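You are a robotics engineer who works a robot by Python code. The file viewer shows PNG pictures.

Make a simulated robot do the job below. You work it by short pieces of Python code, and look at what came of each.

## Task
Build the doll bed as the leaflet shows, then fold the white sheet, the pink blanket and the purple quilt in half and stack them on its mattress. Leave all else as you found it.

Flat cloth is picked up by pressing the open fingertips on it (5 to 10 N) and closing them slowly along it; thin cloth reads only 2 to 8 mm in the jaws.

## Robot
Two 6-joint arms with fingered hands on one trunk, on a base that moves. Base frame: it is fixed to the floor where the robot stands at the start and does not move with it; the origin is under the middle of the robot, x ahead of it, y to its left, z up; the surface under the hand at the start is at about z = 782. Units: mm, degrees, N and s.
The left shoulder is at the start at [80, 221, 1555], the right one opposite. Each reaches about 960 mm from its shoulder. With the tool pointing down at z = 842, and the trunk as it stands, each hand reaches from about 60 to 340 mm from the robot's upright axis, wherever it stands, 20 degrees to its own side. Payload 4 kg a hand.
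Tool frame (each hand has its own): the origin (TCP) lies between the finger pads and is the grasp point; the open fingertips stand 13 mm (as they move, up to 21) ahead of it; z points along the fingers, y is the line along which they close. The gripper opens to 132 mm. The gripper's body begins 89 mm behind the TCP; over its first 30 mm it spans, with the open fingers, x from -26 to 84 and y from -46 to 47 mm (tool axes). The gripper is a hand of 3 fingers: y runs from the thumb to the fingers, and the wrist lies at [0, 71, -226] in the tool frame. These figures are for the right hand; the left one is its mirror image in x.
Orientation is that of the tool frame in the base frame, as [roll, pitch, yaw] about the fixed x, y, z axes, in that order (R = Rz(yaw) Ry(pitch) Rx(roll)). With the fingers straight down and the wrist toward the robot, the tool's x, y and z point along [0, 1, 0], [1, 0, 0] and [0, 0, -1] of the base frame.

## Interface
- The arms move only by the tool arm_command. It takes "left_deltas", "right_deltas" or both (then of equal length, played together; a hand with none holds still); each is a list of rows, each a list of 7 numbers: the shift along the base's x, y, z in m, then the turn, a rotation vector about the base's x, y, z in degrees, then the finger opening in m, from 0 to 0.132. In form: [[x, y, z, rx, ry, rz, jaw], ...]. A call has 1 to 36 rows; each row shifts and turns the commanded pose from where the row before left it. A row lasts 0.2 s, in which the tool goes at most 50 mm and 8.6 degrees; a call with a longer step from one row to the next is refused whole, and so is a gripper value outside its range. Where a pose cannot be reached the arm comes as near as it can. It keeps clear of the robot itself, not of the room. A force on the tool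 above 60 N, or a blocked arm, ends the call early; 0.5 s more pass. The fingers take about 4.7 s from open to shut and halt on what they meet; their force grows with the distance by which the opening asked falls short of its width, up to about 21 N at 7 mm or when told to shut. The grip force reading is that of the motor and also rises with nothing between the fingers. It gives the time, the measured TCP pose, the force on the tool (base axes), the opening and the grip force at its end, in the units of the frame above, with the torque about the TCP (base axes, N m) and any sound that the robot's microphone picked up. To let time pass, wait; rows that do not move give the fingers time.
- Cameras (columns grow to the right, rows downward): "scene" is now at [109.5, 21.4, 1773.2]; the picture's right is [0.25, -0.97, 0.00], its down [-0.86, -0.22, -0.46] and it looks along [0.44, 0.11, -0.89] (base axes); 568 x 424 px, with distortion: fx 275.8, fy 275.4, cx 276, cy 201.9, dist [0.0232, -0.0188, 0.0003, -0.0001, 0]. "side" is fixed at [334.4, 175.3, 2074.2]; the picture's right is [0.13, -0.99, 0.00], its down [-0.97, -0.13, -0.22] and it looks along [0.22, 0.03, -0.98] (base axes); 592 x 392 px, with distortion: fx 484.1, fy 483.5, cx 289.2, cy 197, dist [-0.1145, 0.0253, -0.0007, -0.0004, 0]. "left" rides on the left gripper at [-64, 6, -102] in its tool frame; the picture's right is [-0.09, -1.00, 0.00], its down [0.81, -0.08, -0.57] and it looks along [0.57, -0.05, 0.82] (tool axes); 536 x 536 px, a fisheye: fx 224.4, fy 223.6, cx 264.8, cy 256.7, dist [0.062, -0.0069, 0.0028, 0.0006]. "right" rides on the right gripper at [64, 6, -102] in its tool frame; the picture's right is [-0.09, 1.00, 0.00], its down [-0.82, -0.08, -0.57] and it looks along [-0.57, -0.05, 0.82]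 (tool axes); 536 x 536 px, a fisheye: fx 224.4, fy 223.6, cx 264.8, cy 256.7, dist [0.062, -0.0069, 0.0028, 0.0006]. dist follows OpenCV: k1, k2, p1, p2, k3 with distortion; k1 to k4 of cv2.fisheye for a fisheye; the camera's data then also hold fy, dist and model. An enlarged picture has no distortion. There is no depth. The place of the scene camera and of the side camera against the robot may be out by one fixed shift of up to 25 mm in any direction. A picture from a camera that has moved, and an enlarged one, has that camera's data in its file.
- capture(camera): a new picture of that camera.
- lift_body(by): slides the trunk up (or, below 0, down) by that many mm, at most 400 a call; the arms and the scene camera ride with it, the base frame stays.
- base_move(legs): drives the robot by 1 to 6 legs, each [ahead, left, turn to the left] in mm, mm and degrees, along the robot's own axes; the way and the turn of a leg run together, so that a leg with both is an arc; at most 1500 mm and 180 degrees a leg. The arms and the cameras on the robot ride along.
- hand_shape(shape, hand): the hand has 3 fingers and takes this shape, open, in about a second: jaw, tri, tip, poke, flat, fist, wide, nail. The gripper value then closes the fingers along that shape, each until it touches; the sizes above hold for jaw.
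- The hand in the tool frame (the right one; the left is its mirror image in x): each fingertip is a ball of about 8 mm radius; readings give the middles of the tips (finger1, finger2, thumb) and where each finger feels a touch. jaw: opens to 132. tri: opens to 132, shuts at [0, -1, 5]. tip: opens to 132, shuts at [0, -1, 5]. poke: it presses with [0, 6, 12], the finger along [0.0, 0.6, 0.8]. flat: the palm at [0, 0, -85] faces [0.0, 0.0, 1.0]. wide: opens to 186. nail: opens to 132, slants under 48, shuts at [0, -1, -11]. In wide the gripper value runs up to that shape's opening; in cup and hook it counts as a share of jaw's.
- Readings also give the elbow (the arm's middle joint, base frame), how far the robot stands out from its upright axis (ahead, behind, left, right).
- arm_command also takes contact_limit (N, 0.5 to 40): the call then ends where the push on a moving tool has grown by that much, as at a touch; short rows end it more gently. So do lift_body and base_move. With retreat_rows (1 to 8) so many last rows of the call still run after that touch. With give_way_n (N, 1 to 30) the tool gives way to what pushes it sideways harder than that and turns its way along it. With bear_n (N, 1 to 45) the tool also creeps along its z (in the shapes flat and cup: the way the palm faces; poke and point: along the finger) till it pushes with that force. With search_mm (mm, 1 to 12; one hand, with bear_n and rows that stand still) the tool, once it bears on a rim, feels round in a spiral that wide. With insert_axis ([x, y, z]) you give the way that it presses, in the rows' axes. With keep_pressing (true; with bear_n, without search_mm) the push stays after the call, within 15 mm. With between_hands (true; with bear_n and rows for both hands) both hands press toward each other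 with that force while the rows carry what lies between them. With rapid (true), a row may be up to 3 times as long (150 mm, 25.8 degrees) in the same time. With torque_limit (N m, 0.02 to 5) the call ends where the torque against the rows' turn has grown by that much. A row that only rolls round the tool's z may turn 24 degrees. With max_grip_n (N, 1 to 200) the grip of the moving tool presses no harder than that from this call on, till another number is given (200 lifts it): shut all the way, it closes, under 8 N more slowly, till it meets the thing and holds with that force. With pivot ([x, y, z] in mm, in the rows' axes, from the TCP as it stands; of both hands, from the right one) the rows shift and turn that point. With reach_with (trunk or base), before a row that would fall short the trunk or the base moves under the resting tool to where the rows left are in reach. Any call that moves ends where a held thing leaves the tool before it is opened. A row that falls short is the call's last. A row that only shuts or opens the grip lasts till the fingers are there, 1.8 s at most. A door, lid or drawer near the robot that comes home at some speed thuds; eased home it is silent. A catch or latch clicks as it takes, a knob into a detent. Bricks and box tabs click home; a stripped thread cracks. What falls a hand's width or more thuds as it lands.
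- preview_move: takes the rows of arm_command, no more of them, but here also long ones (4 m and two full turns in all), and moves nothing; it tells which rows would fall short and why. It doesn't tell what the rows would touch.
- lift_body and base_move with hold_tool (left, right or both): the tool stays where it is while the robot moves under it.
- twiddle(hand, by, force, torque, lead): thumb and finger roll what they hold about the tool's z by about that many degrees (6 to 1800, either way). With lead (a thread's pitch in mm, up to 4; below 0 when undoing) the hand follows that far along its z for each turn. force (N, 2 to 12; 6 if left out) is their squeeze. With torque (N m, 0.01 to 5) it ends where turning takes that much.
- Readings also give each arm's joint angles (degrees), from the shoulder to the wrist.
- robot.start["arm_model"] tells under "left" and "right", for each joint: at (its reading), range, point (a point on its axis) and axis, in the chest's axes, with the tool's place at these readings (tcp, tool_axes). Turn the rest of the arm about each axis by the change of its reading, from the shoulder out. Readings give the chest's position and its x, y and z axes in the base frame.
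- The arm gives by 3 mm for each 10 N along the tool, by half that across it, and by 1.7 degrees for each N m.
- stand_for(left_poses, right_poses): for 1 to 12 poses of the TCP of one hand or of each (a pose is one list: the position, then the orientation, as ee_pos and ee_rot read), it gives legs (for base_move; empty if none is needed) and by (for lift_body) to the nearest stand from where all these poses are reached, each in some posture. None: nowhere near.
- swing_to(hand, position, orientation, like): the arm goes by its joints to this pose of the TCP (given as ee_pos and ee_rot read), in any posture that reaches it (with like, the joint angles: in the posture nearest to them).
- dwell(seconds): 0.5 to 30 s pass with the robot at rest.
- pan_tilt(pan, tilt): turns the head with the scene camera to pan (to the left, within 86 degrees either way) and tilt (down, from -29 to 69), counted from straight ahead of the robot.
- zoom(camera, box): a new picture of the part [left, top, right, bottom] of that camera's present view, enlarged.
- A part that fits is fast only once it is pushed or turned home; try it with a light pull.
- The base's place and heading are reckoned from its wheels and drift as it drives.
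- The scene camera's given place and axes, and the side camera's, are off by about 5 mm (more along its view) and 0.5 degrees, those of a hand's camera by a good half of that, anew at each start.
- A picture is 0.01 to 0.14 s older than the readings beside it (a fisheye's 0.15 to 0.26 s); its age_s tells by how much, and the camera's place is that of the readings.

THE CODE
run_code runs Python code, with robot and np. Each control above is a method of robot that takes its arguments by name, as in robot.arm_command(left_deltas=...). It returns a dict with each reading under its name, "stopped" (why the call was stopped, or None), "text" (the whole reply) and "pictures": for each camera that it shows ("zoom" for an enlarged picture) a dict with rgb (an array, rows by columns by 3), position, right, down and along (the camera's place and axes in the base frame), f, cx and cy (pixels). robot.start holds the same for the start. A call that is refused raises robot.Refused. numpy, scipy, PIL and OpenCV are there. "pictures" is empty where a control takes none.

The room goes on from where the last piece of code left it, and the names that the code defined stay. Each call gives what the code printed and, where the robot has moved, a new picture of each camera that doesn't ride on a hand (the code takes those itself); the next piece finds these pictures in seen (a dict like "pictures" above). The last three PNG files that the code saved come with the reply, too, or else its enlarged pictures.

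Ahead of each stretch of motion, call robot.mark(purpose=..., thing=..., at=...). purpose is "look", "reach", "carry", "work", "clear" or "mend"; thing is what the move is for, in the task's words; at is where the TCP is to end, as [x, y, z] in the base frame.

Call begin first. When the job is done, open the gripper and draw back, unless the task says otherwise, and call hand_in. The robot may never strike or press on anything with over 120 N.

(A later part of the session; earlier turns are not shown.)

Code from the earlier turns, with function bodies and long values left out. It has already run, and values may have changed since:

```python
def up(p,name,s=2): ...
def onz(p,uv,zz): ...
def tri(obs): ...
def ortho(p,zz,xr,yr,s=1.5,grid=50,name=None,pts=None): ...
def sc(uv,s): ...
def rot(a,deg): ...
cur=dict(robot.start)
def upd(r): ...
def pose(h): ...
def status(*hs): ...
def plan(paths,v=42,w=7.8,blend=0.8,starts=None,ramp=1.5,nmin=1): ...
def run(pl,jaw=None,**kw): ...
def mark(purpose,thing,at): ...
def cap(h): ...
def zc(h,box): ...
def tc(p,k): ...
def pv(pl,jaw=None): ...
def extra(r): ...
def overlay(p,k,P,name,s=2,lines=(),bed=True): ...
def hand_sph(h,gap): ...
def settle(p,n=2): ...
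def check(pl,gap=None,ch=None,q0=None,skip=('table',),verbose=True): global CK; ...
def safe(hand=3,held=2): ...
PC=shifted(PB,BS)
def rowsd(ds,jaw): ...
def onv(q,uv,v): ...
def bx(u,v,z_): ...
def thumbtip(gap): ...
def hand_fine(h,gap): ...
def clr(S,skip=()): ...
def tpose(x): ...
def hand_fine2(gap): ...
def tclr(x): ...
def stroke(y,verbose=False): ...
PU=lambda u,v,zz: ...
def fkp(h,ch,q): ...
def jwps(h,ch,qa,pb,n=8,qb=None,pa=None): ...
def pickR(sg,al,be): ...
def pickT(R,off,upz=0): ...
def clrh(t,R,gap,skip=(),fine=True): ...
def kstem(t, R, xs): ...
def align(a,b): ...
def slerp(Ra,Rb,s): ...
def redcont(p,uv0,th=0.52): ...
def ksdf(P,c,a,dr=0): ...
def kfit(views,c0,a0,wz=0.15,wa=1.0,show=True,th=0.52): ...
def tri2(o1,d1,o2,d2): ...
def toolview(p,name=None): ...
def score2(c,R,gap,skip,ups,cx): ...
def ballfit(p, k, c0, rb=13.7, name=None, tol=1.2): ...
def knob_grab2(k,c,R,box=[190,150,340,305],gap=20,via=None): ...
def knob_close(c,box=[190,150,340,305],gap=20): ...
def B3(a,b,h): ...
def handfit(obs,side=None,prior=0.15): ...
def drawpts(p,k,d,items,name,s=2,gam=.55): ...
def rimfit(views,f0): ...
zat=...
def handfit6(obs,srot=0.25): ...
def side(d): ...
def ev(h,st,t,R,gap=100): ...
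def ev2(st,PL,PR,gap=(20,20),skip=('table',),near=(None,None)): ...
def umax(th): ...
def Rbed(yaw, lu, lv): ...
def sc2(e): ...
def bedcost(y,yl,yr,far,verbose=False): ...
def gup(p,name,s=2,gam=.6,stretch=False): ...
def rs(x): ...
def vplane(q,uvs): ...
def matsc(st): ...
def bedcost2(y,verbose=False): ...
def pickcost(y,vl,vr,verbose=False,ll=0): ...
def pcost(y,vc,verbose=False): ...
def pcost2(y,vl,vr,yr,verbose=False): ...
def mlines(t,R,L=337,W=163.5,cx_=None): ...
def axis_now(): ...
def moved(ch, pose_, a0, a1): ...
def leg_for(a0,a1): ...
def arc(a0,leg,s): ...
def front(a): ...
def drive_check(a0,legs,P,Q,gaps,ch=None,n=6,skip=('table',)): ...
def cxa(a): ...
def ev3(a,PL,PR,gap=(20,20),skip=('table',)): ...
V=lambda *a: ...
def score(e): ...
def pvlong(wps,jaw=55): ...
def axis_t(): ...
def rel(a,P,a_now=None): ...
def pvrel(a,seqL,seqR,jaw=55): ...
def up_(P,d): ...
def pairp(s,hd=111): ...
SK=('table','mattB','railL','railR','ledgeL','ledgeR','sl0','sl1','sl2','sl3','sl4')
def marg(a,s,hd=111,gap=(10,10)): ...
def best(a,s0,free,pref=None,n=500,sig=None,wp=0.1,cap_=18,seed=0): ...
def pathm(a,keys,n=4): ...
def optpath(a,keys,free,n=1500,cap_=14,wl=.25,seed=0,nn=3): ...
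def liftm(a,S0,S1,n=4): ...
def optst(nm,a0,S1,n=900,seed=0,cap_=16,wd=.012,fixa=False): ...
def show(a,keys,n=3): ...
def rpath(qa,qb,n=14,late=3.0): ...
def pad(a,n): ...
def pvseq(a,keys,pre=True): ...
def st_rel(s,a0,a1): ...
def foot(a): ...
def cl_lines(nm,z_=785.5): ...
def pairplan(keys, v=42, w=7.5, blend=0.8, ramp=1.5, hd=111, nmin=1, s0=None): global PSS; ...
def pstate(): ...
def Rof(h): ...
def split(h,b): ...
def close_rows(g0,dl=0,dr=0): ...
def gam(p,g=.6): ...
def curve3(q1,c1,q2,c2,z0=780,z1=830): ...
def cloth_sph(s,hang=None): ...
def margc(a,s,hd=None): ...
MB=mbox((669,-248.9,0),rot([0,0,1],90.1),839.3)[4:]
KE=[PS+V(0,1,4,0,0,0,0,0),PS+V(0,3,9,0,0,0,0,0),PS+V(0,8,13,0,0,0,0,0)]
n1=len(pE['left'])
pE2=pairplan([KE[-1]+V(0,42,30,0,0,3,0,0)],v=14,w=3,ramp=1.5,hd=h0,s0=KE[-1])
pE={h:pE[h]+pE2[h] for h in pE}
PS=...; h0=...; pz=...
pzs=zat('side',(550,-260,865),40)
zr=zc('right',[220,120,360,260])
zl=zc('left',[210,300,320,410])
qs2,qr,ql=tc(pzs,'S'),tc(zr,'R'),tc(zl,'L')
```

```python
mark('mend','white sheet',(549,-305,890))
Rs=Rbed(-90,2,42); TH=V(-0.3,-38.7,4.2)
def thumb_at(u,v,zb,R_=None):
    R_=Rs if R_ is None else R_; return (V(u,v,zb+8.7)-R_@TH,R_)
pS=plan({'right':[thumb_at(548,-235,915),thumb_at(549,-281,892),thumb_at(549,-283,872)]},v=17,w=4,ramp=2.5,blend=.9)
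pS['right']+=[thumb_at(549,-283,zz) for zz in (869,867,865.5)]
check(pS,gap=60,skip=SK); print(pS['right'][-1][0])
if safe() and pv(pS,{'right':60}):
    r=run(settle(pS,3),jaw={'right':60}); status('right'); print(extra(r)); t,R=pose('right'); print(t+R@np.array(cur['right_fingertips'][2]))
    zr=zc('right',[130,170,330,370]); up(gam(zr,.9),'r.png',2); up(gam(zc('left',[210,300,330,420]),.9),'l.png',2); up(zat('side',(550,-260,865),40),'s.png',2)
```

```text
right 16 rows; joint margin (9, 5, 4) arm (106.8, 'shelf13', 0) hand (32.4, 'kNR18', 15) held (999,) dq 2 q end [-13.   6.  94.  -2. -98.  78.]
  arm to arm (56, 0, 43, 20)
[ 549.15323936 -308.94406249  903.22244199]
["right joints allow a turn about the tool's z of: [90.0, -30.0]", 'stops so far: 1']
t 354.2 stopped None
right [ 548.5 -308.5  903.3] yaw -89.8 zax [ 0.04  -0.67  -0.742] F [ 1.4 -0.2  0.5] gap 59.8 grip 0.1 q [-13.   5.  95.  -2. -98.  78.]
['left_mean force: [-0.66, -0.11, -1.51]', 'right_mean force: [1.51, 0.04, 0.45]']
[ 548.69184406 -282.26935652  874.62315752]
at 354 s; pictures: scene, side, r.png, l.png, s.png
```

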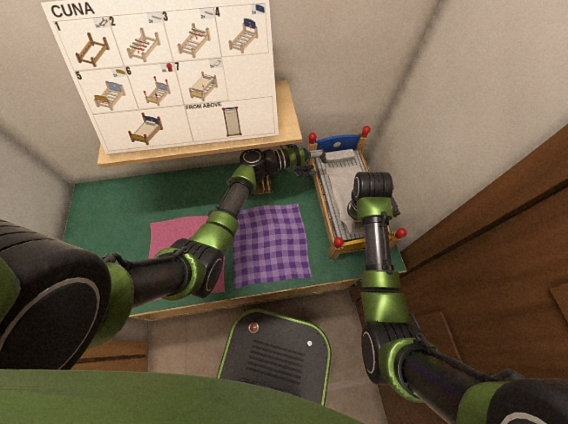

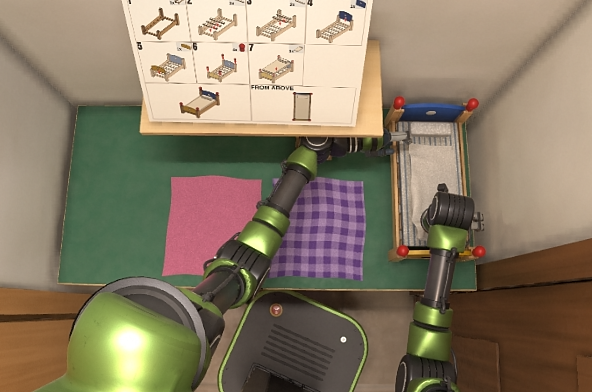

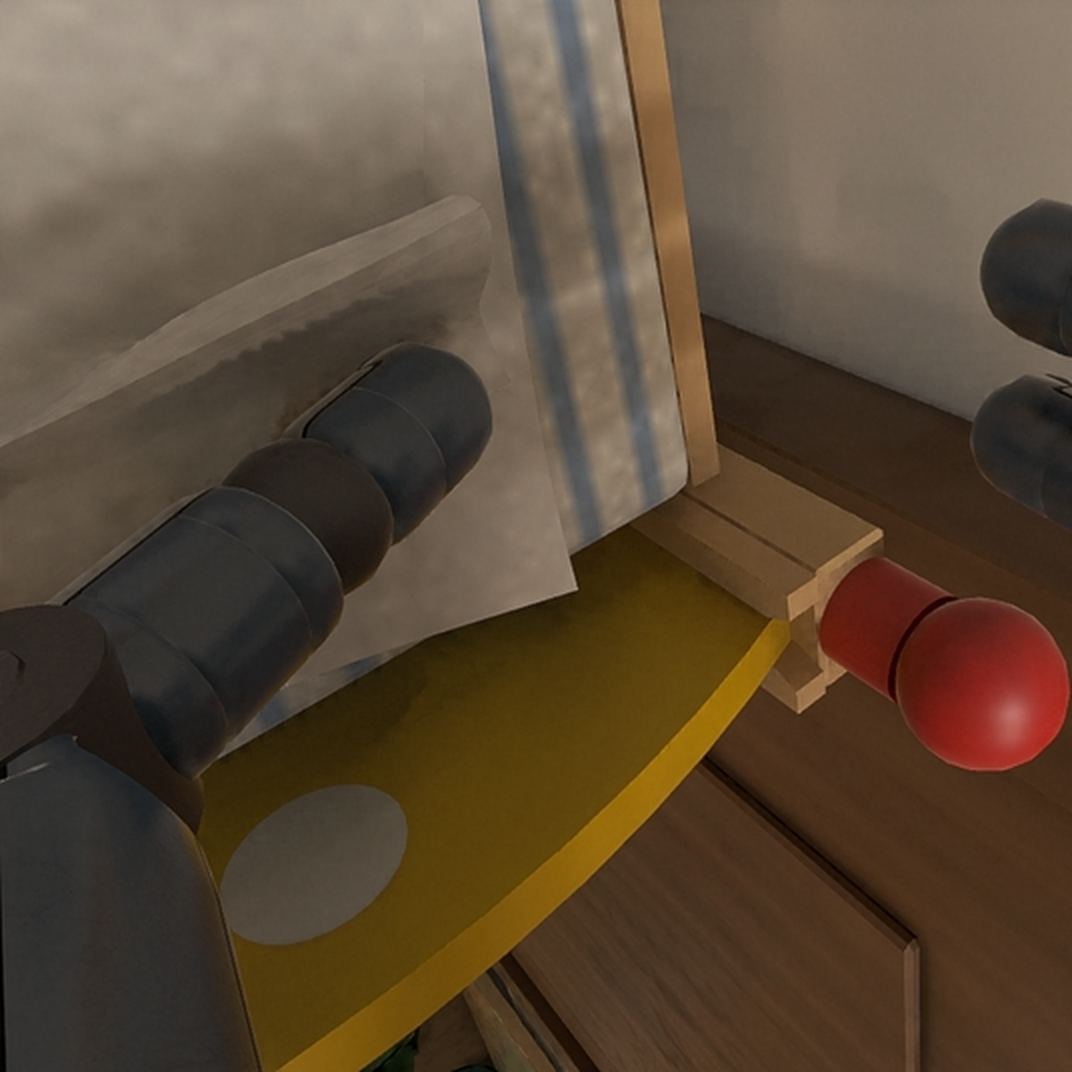

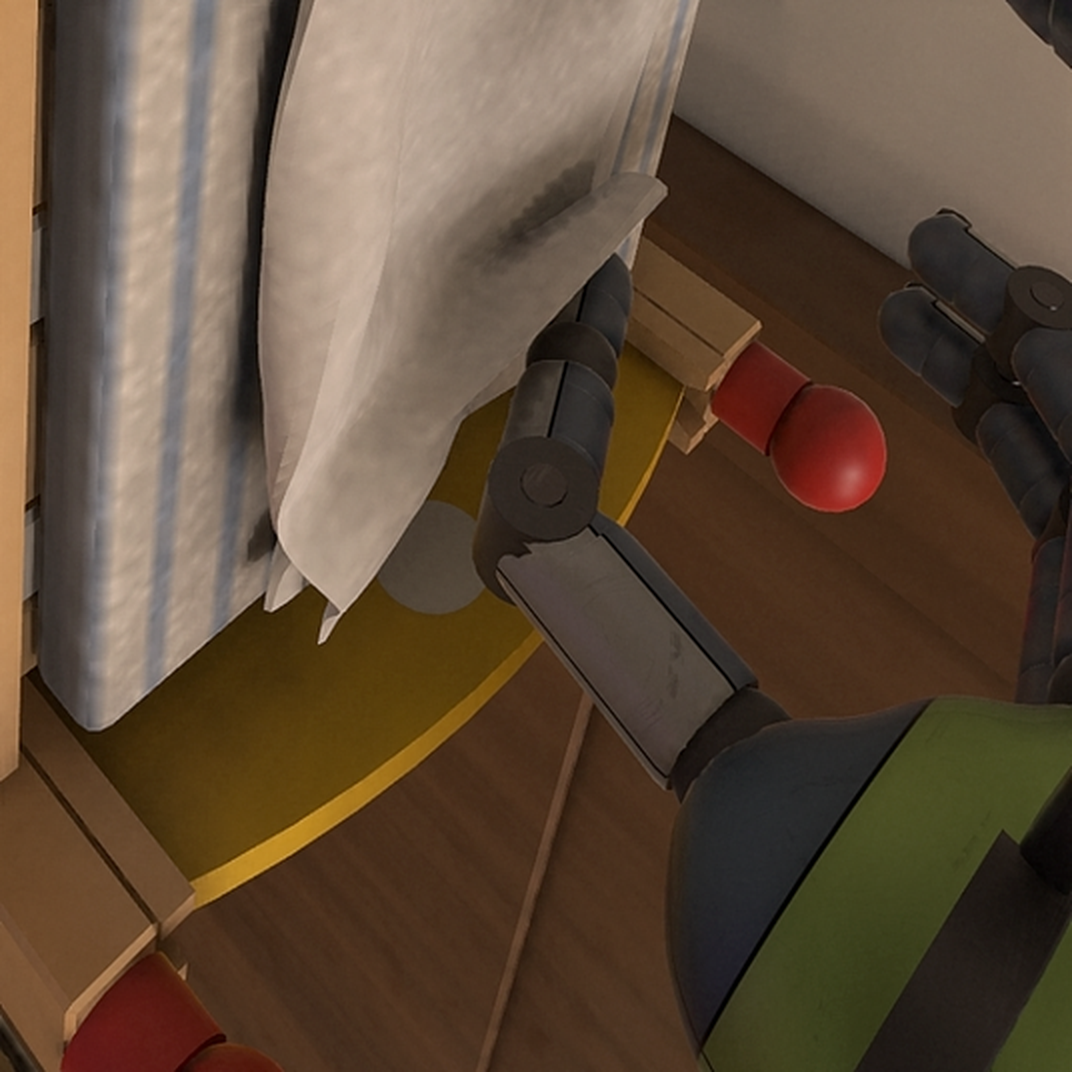

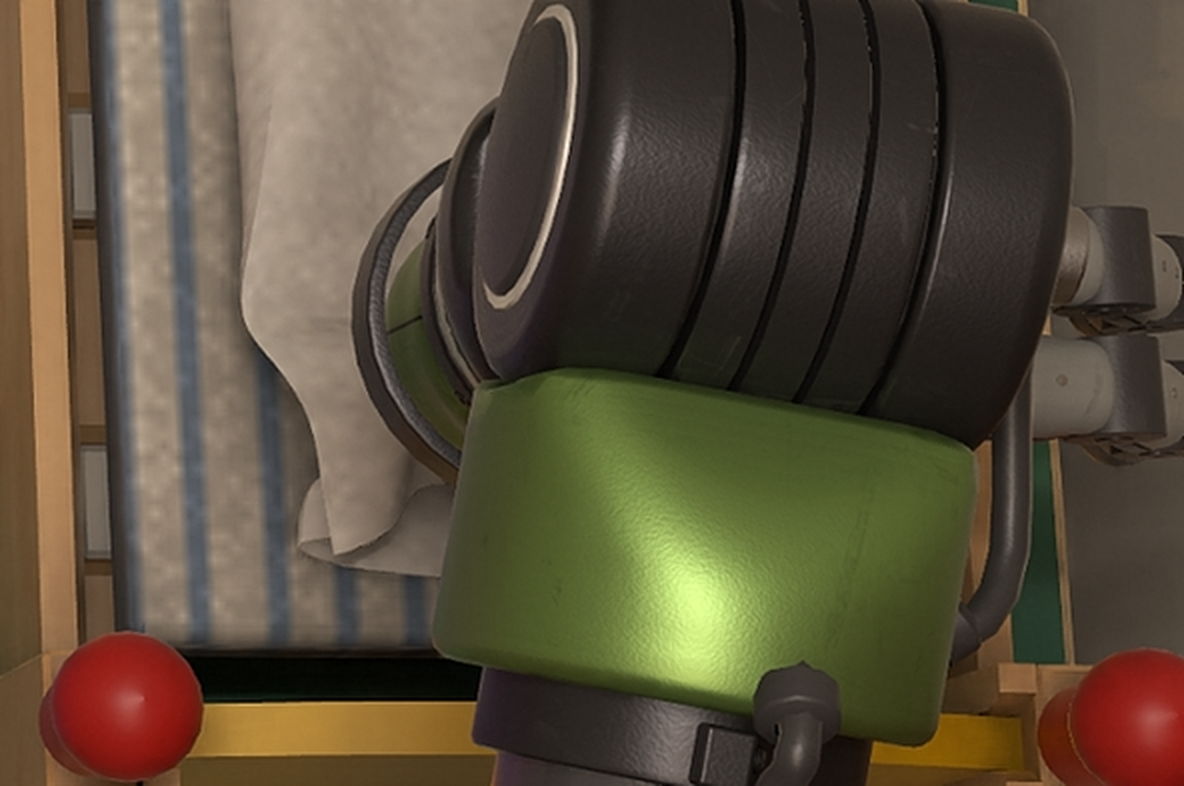

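```python
f0=cur['right_mean force'][2]
for i in range(4):
    r=upd(robot.arm_command(right_deltas=rowsd([(0,0,-1.4),(0,0,0),(0,0,0)],60))); t,R=pose('right'); df=cur['right_force'][2]-f0
    print((t+R@np.array(cur['right_fingertips'][2])).round(1),cur['right_force'],cur['right_mean force'],[l for l in extra(r) if 'touch' in l])
    if df>0.7: break
zr=zc('right',[130,170,330,370]); up(gam(zr,.9),'r.png',2)
```

```text
[ 548.7 -282.6  873.1] [1.3, 0.0, 0.9] [1.47, 0.01, 0.58] []
[ 548.5 -282.8  872.3] [1.1, -0.1, 0.6] [1.3, -0.08, 0.72] []
[ 548.4 -283.   870.6] [1.2, 0.1, 0.8] [1.31, 0.16, 0.77] []
[ 548.4 -283.8  869.7] [0.6, 0.5, 2.3] [0.52, 0.44, 1.94] []
at 357 s; pictures: scene, side, r.png
```

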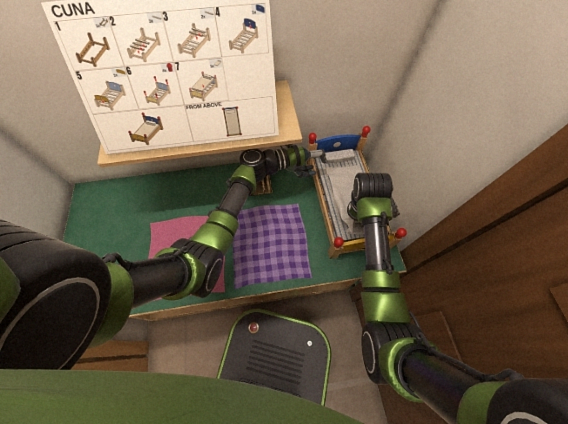

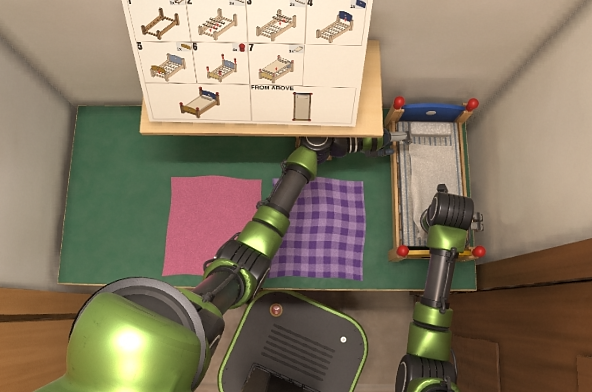

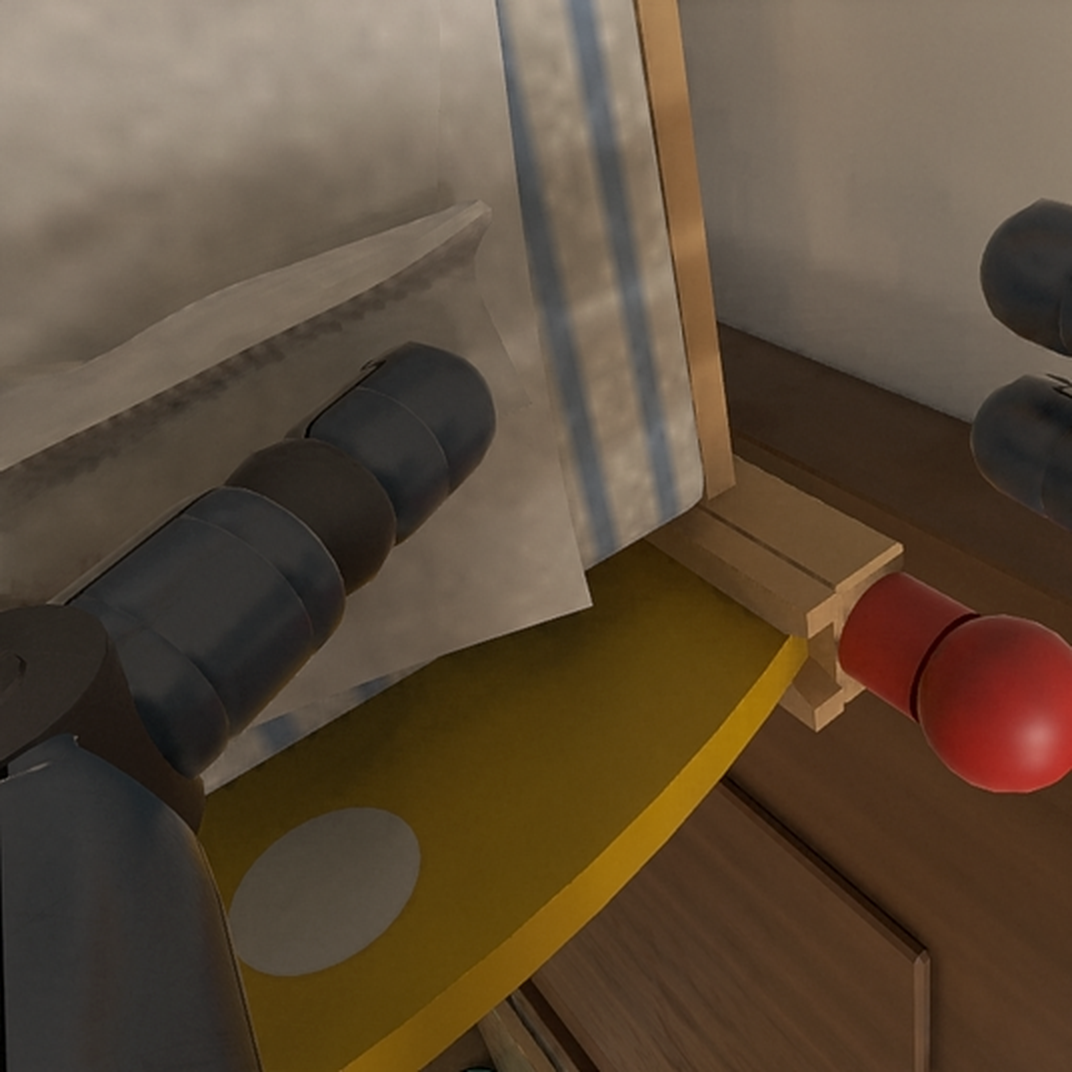

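```python
r=upd(robot.arm_command(right_deltas=rowsd([(-2,0,0)]+[(-3.5,-.3,0)]*4+[(0,0,0)]*2,60),contact_limit=6)); t,R=pose('right')
print((t+R@np.array(cur['right_fingertips'][2])).round(1),cur['right_force'],extra(r))
zr=zc('right',[130,150,330,350]); up(gam(zr,.9),'r.png',2); up(zat('side',(640,-260,865),90),'s.png',2)
```

```text
[ 533.1 -284.   869.5] [2.7, -0.5, 3.0] ['left_mean force: [-0.7, -0.06, -1.52]', 'right_mean force: [2.36, -0.11, 3.04]']
at 359 s; pictures: scene, side, r.png, s.png
```

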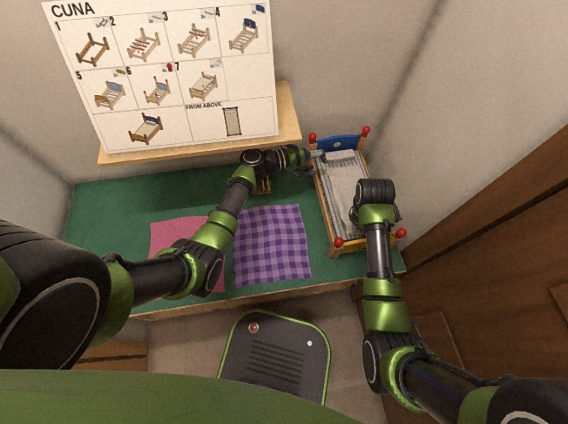

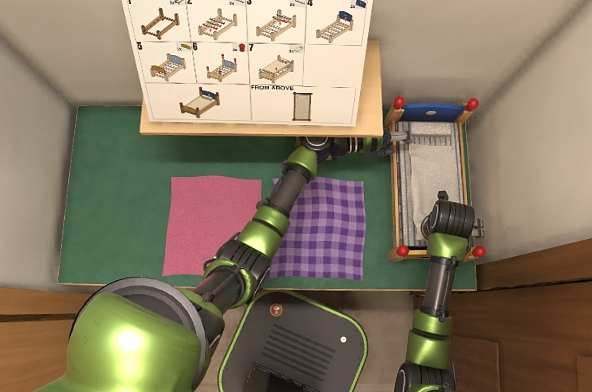

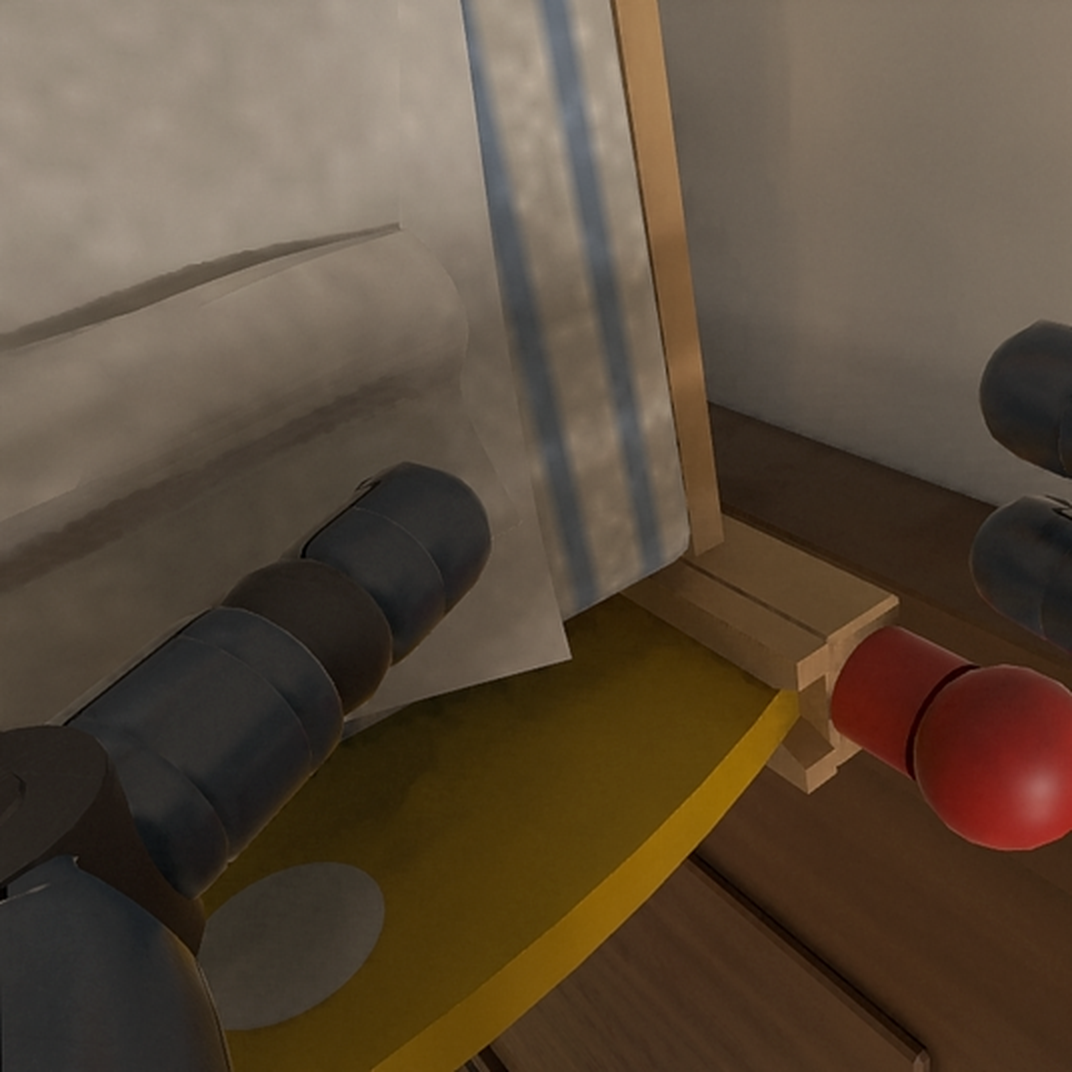

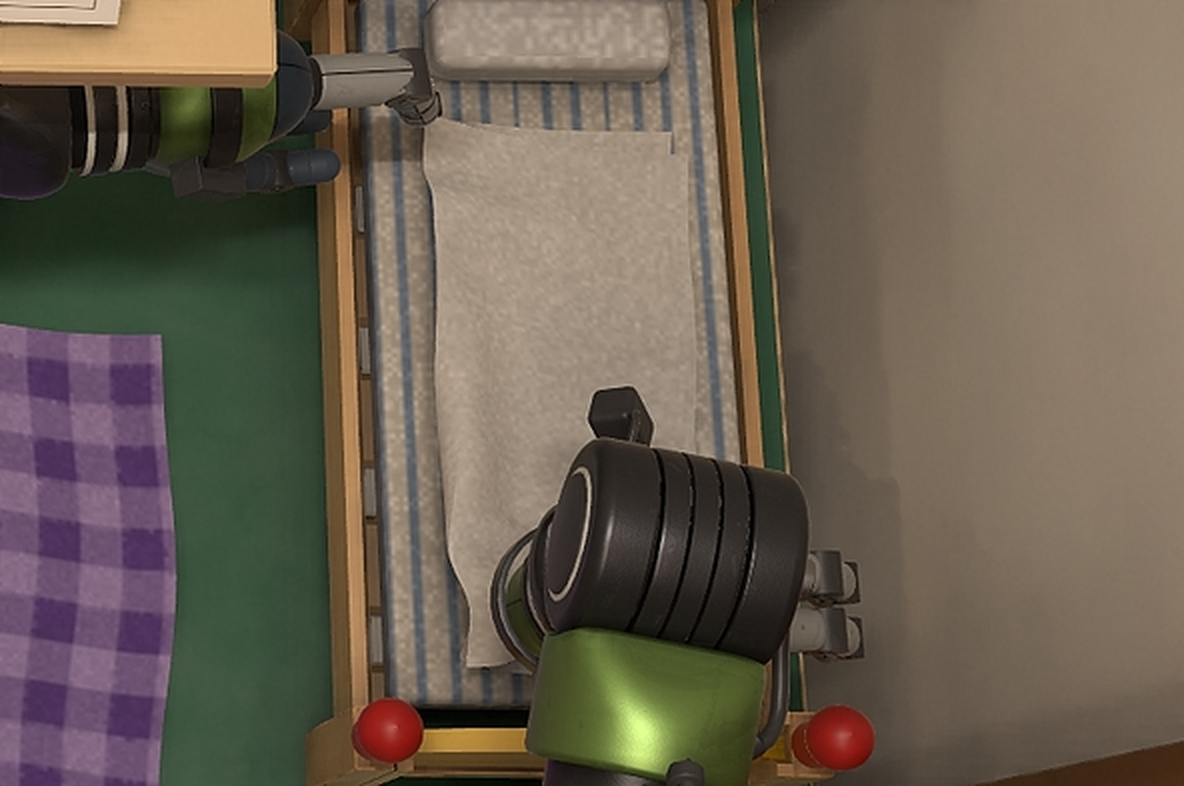

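```python
t,R=pose('right'); th0=t+R@TH
seq=[]
for f in (.15,.4,.65,.88,1):
    R_=rot([0,0,1],9*f)@R; seq.append((th0+V(-14*f,-1*f,-.2)-R_@TH,R_))
Rl=seq[-1][1]; seq+=[(seq[-1][0]+V(du,dv,dz),Rl) for du,dv,dz in ((0,0,3),(1,1,10),(5,6,22))]
pS={'right':seq}; check(pS,gap=60,skip=SK)
kn=V(482.4,-344.5,917); print([round(min(np.linalg.norm((hand_sph('right',60)[:,:3]@R_.T+t_)-kn,axis=1)-hand_sph('right',60)[:,3])-14,1) for t_,R_ in seq])
if safe(hand=4) and pv(pS):
    r=run(settle(pS,2),contact_limit=8); status('right'); print(extra(r))
    zr=zc('right',[130,130,330,330]); up(gam(zr,.9),'r.png',2); up(gam(zc('left',[200,170,350,420]),.9),'l.png',2)
```

```text
right 8 rows; joint margin (14, 7, 4) arm (126.8, 'rdoor13', 4) hand (9.6, 'foot27', 4) held (999,) dq 3 q end [ -12.    0.  103.   -1. -101.   69.]
  arm to arm (143, 0, 40, 20)
[np.float64(16.2), np.float64(14.9), np.float64(13.7), np.float64(12.6), np.float64(12.0), np.float64(12.4), np.float64(15.3), np.float64(24.9)]
["right joints allow a turn about the tool's z of: [90.0, -20.0]", 'stops so far: 1']
t 361.3 stopped None
right [ 527.9 -305.1  919.5] yaw -81.0 zax [ 0.142 -0.654 -0.743] F [ 1.  -0.3  0.6] gap 59.8 grip 0.1 q [ -12.   -0.  104.   -1. -101.   68.]
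['left_mean force: [-0.63, -0.09, -1.51]', 'right_mean force: [1.07, -0.1, 0.7]']
at 361 s; pictures: scene, side, r.png, l.png
```

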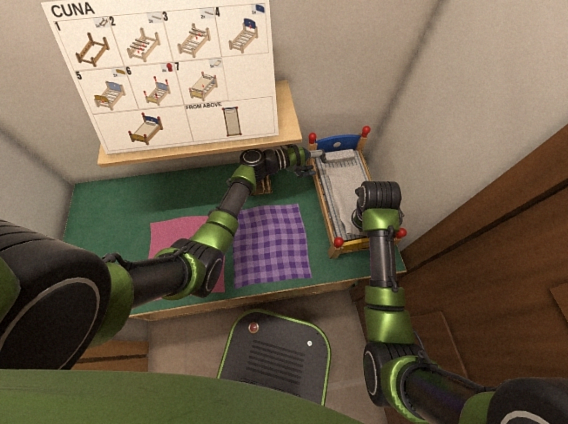

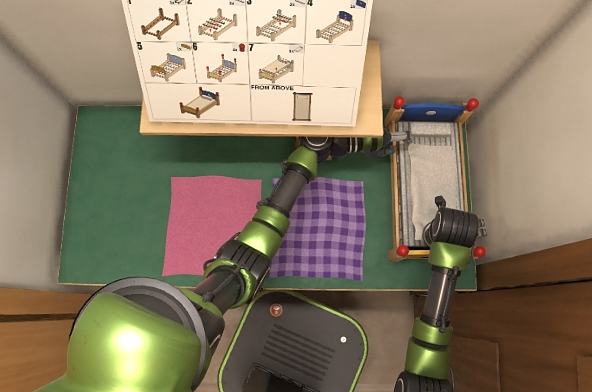

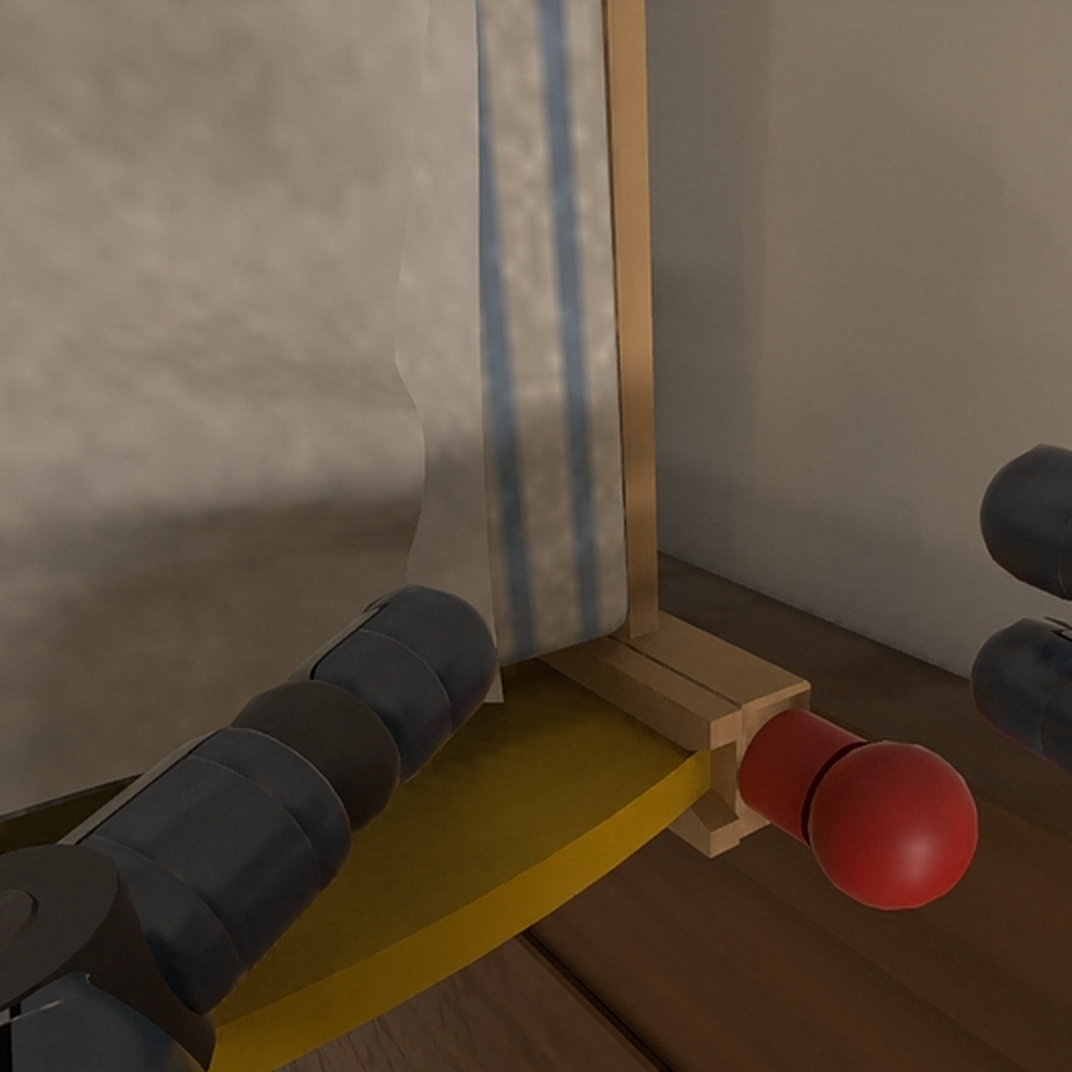

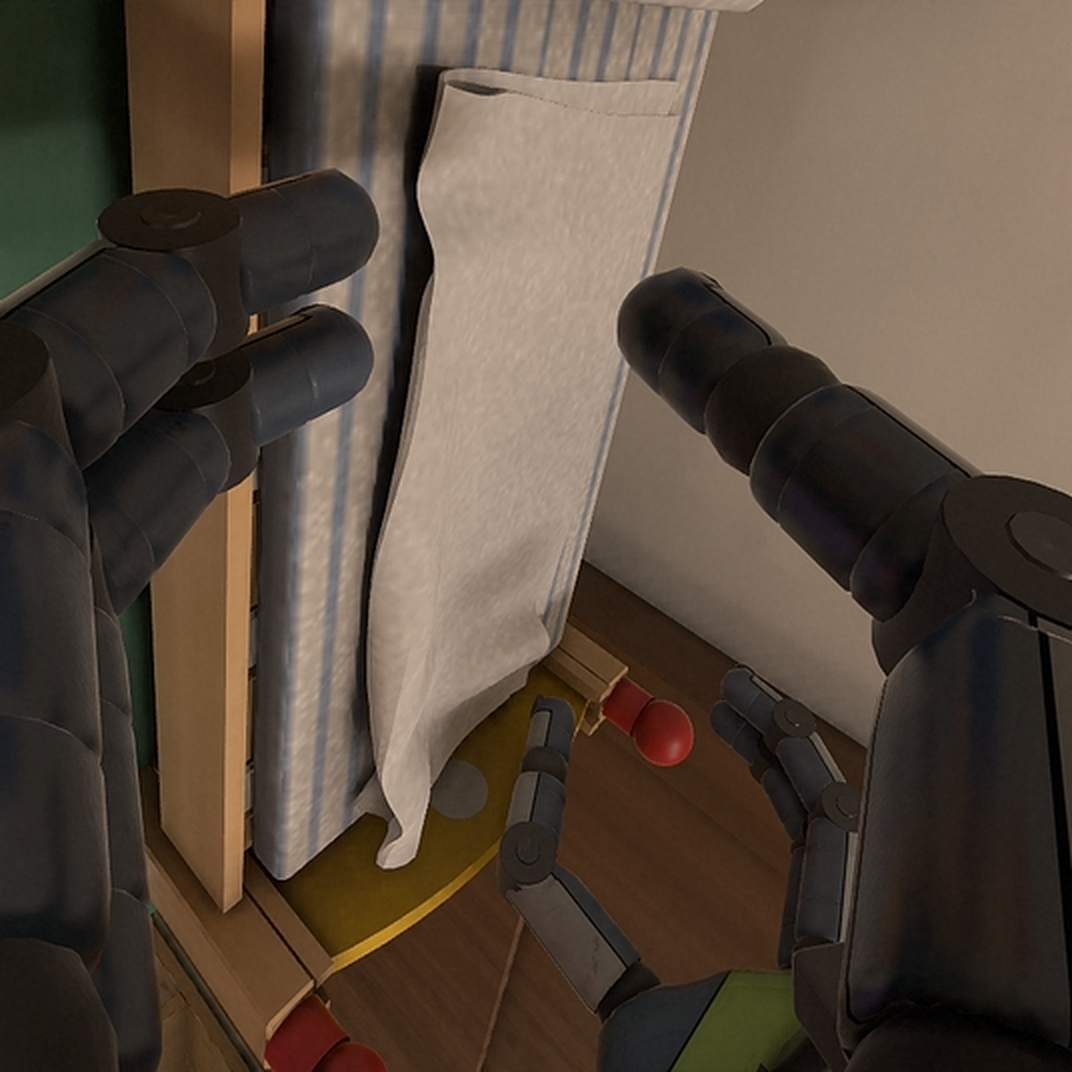

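```python
AN=axis_t(); AP=V(141,360,-21); HDp=106.5
SP=V(559.5,327.3,789,-1.3,0,-0.3,0,0.3)
SPh=SP+V(-25,0,42,0,2,0,0,0); SH=st_rel(SPh,AP,AN); print(SH.round(1))
Lh,Rh=pairp(SH,HDp)
pX=plan({'left':[(V(690,-70,915),Rbed(92,6,48)),(V(645,20,880),Rbed(88,6,22)),Lh],
         'right':[(V(548,-255,945),Rbed(-88,4,45)),(V(545,-120,950),Rbed(-90,6,34)),(V(470,10,890),Rbed(-93,2,12)),Rh]},v=40,w=7,blend=1,ramp=2)
qe=check(pX,gap=76); print(pv(pX,{'left':76,'right':76}))
legP=leg_for(AN,AP); print(legP)
drive_check(AN,[legP],{'left':Lh,'right':Rh},qe,{'left':76,'right':76},n=4,skip=())
```

```text
[532.5  51.6 831.   -2.9   2.   -0.3   0.    0.3]
left 13 rows; joint margin (20, 7, 1) arm (37.7, 'shelf13', 10) hand (41.3, 'railL11', 0) held (999,) dq 7 q end [ -2.  -2.  94.  37. -76. 107.]
right 13 rows; joint margin (10, 2, 4) arm (126.4, 'shelf12', 3) hand (20.1, 'kNL17', 6) held (999,) dq 7 q end [-46. -10. 102.  36. -75. 112.]
  arm to arm (41, 9, 43, 20)
True
[-97.48520053556764, 245.8251035304703, 1.647614257278537]
[141.  161.7 -22.2] front 421.9 [[(37.4, 'shelf13'), (42.0, 'table23')], [(183.5, 'kNL13'), (42.0, 'table23')]]
[141.5 227.8 -21.8] front 421.8 [[(37.1, 'shelf13'), (42.0, 'table23')], [(228.2, 'shelf13'), (42.0, 'table23')]]
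[141.5 293.9 -21.4] front 421.3 [[(37.2, 'shelf13'), (42.0, 'table23')], [(227.4, 'shelf13'), (42.0, 'table23')]]
[141. 360. -21.] front 420.2 [[(37.7, 'shelf13'), (42.0, 'table23')], [(227.1, 'shelf13'), (42.0, 'table23')]]
at 361 s; pictures: scene, side
```

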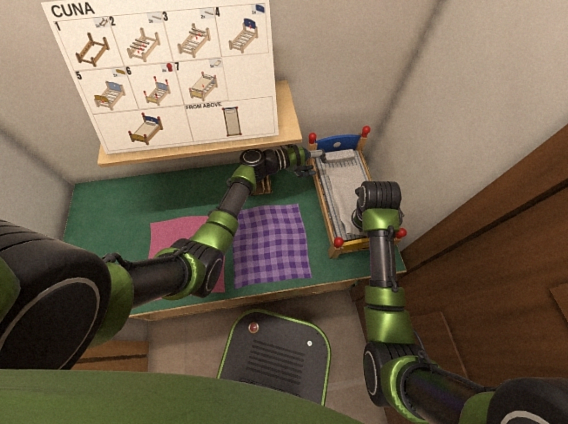

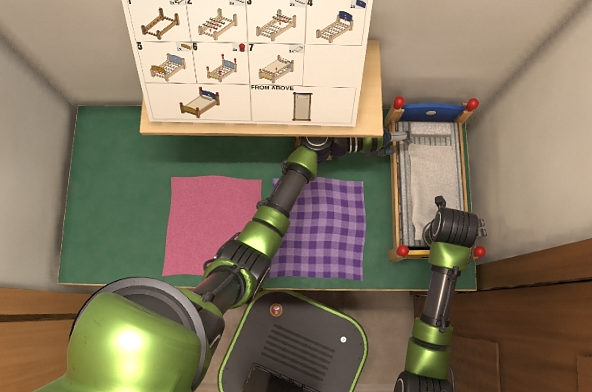

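```python
pX=plan({'left':[(V(690,-70,915),Rbed(92,6,48)),(V(645,20,880),Rbed(88,6,22)),Lh],
         'right':[(V(552,-260,950),Rbed(-88,4,45)),(V(556,-105,958),Rbed(-90,6,34)),(V(470,15,890),Rbed(-93,2,12)),Rh]},v=33,w=6.5,blend=1,ramp=2)
qe=check(pX,gap=76); assert safe(hand=20) and pv(pX,{'left':76,'right':76})
mark('reach','pink blanket',(559,327,797))
r=run(pX,jaw={'left':76,'right':76}); status('left','right'); print(extra(r))
pz=zat('side',(650,-250,870),100); overlay(gam(pz,.9),'S',PC,'s.png',lines=MB,bed=False)
if not r['stopped']:
    r=upd(robot.base_move(legs=[legP])); print(extra(r),axis_t()); status('left','right')
    cpl=[(V(422,330.3,785.5),V(694,324.3,785.5))]
    overlay(gam(cap('left'),.8),'L',PC,'l.png',lines=cl_lines('purple')+cl_lines('pink')+cpl,bed=False); overlay(gam(cap('right'),.8),'R',PC,'r.png',lines=cl_lines('purple')+cl_lines('pink'),bed=False)
```

```text
left 16 rows; joint margin (20, 9, 1) arm (37.6, 'shelf13', 13) hand (40.1, 'railL11', 0) held (999,) dq 6 q end [ -2.  -2.  94.  37. -76. 107.]
right 16 rows; joint margin (9, 3, 4) arm (119.5, 'shelf13', 5) hand (22.8, 'mattB23', 0) held (999,) dq 6 q end [-46. -10. 102.  36. -75. 112.]
  arm to arm (36, 11, 43, 20)
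["left joints allow a turn about the tool's z of: [60.0, -50.0]", "right joints allow a turn about the tool's z of: [40.0, -60.0]", 'stops so far: 1']
t 365.8 stopped None
left [638.3  46.3 839.7] yaw 86.7 zax [ 0.036 -0.004 -0.999] F [0.2 0.2 0.3] gap 75.0 grip 0.1 q [ -2.  -2.  95.  37. -76. 107.]
right [426.5  57.2 839. ] yaw -92.9 zax [-0.    -0.009 -1.   ] F [ 0.5 -0.1  1.1] gap 75.3 grip 0.0 q [-46. -10. 102.  36. -75. 112.]
[]
[] [141.5369388  364.91294596 -21.24761426]
t 368.2 stopped None
left [640.4 328.2 839.3] yaw 88.4 zax [ 0.037 -0.003 -0.999] F [ 0.4 -0.6  0.4] gap 75.0 grip 0.1 q [ -2.  -3.  95.  37. -76. 107.]
right [428.3 332.2 838.8] yaw -91.3 zax [-0.   -0.01 -1.  ] F [ 0.7 -0.2  0.2] gap 75.3 grip 0.1 q [-46. -10. 102.  36. -75. 112.]
at 368 s; pictures: scene, side, s.png, l.png, r.png
```

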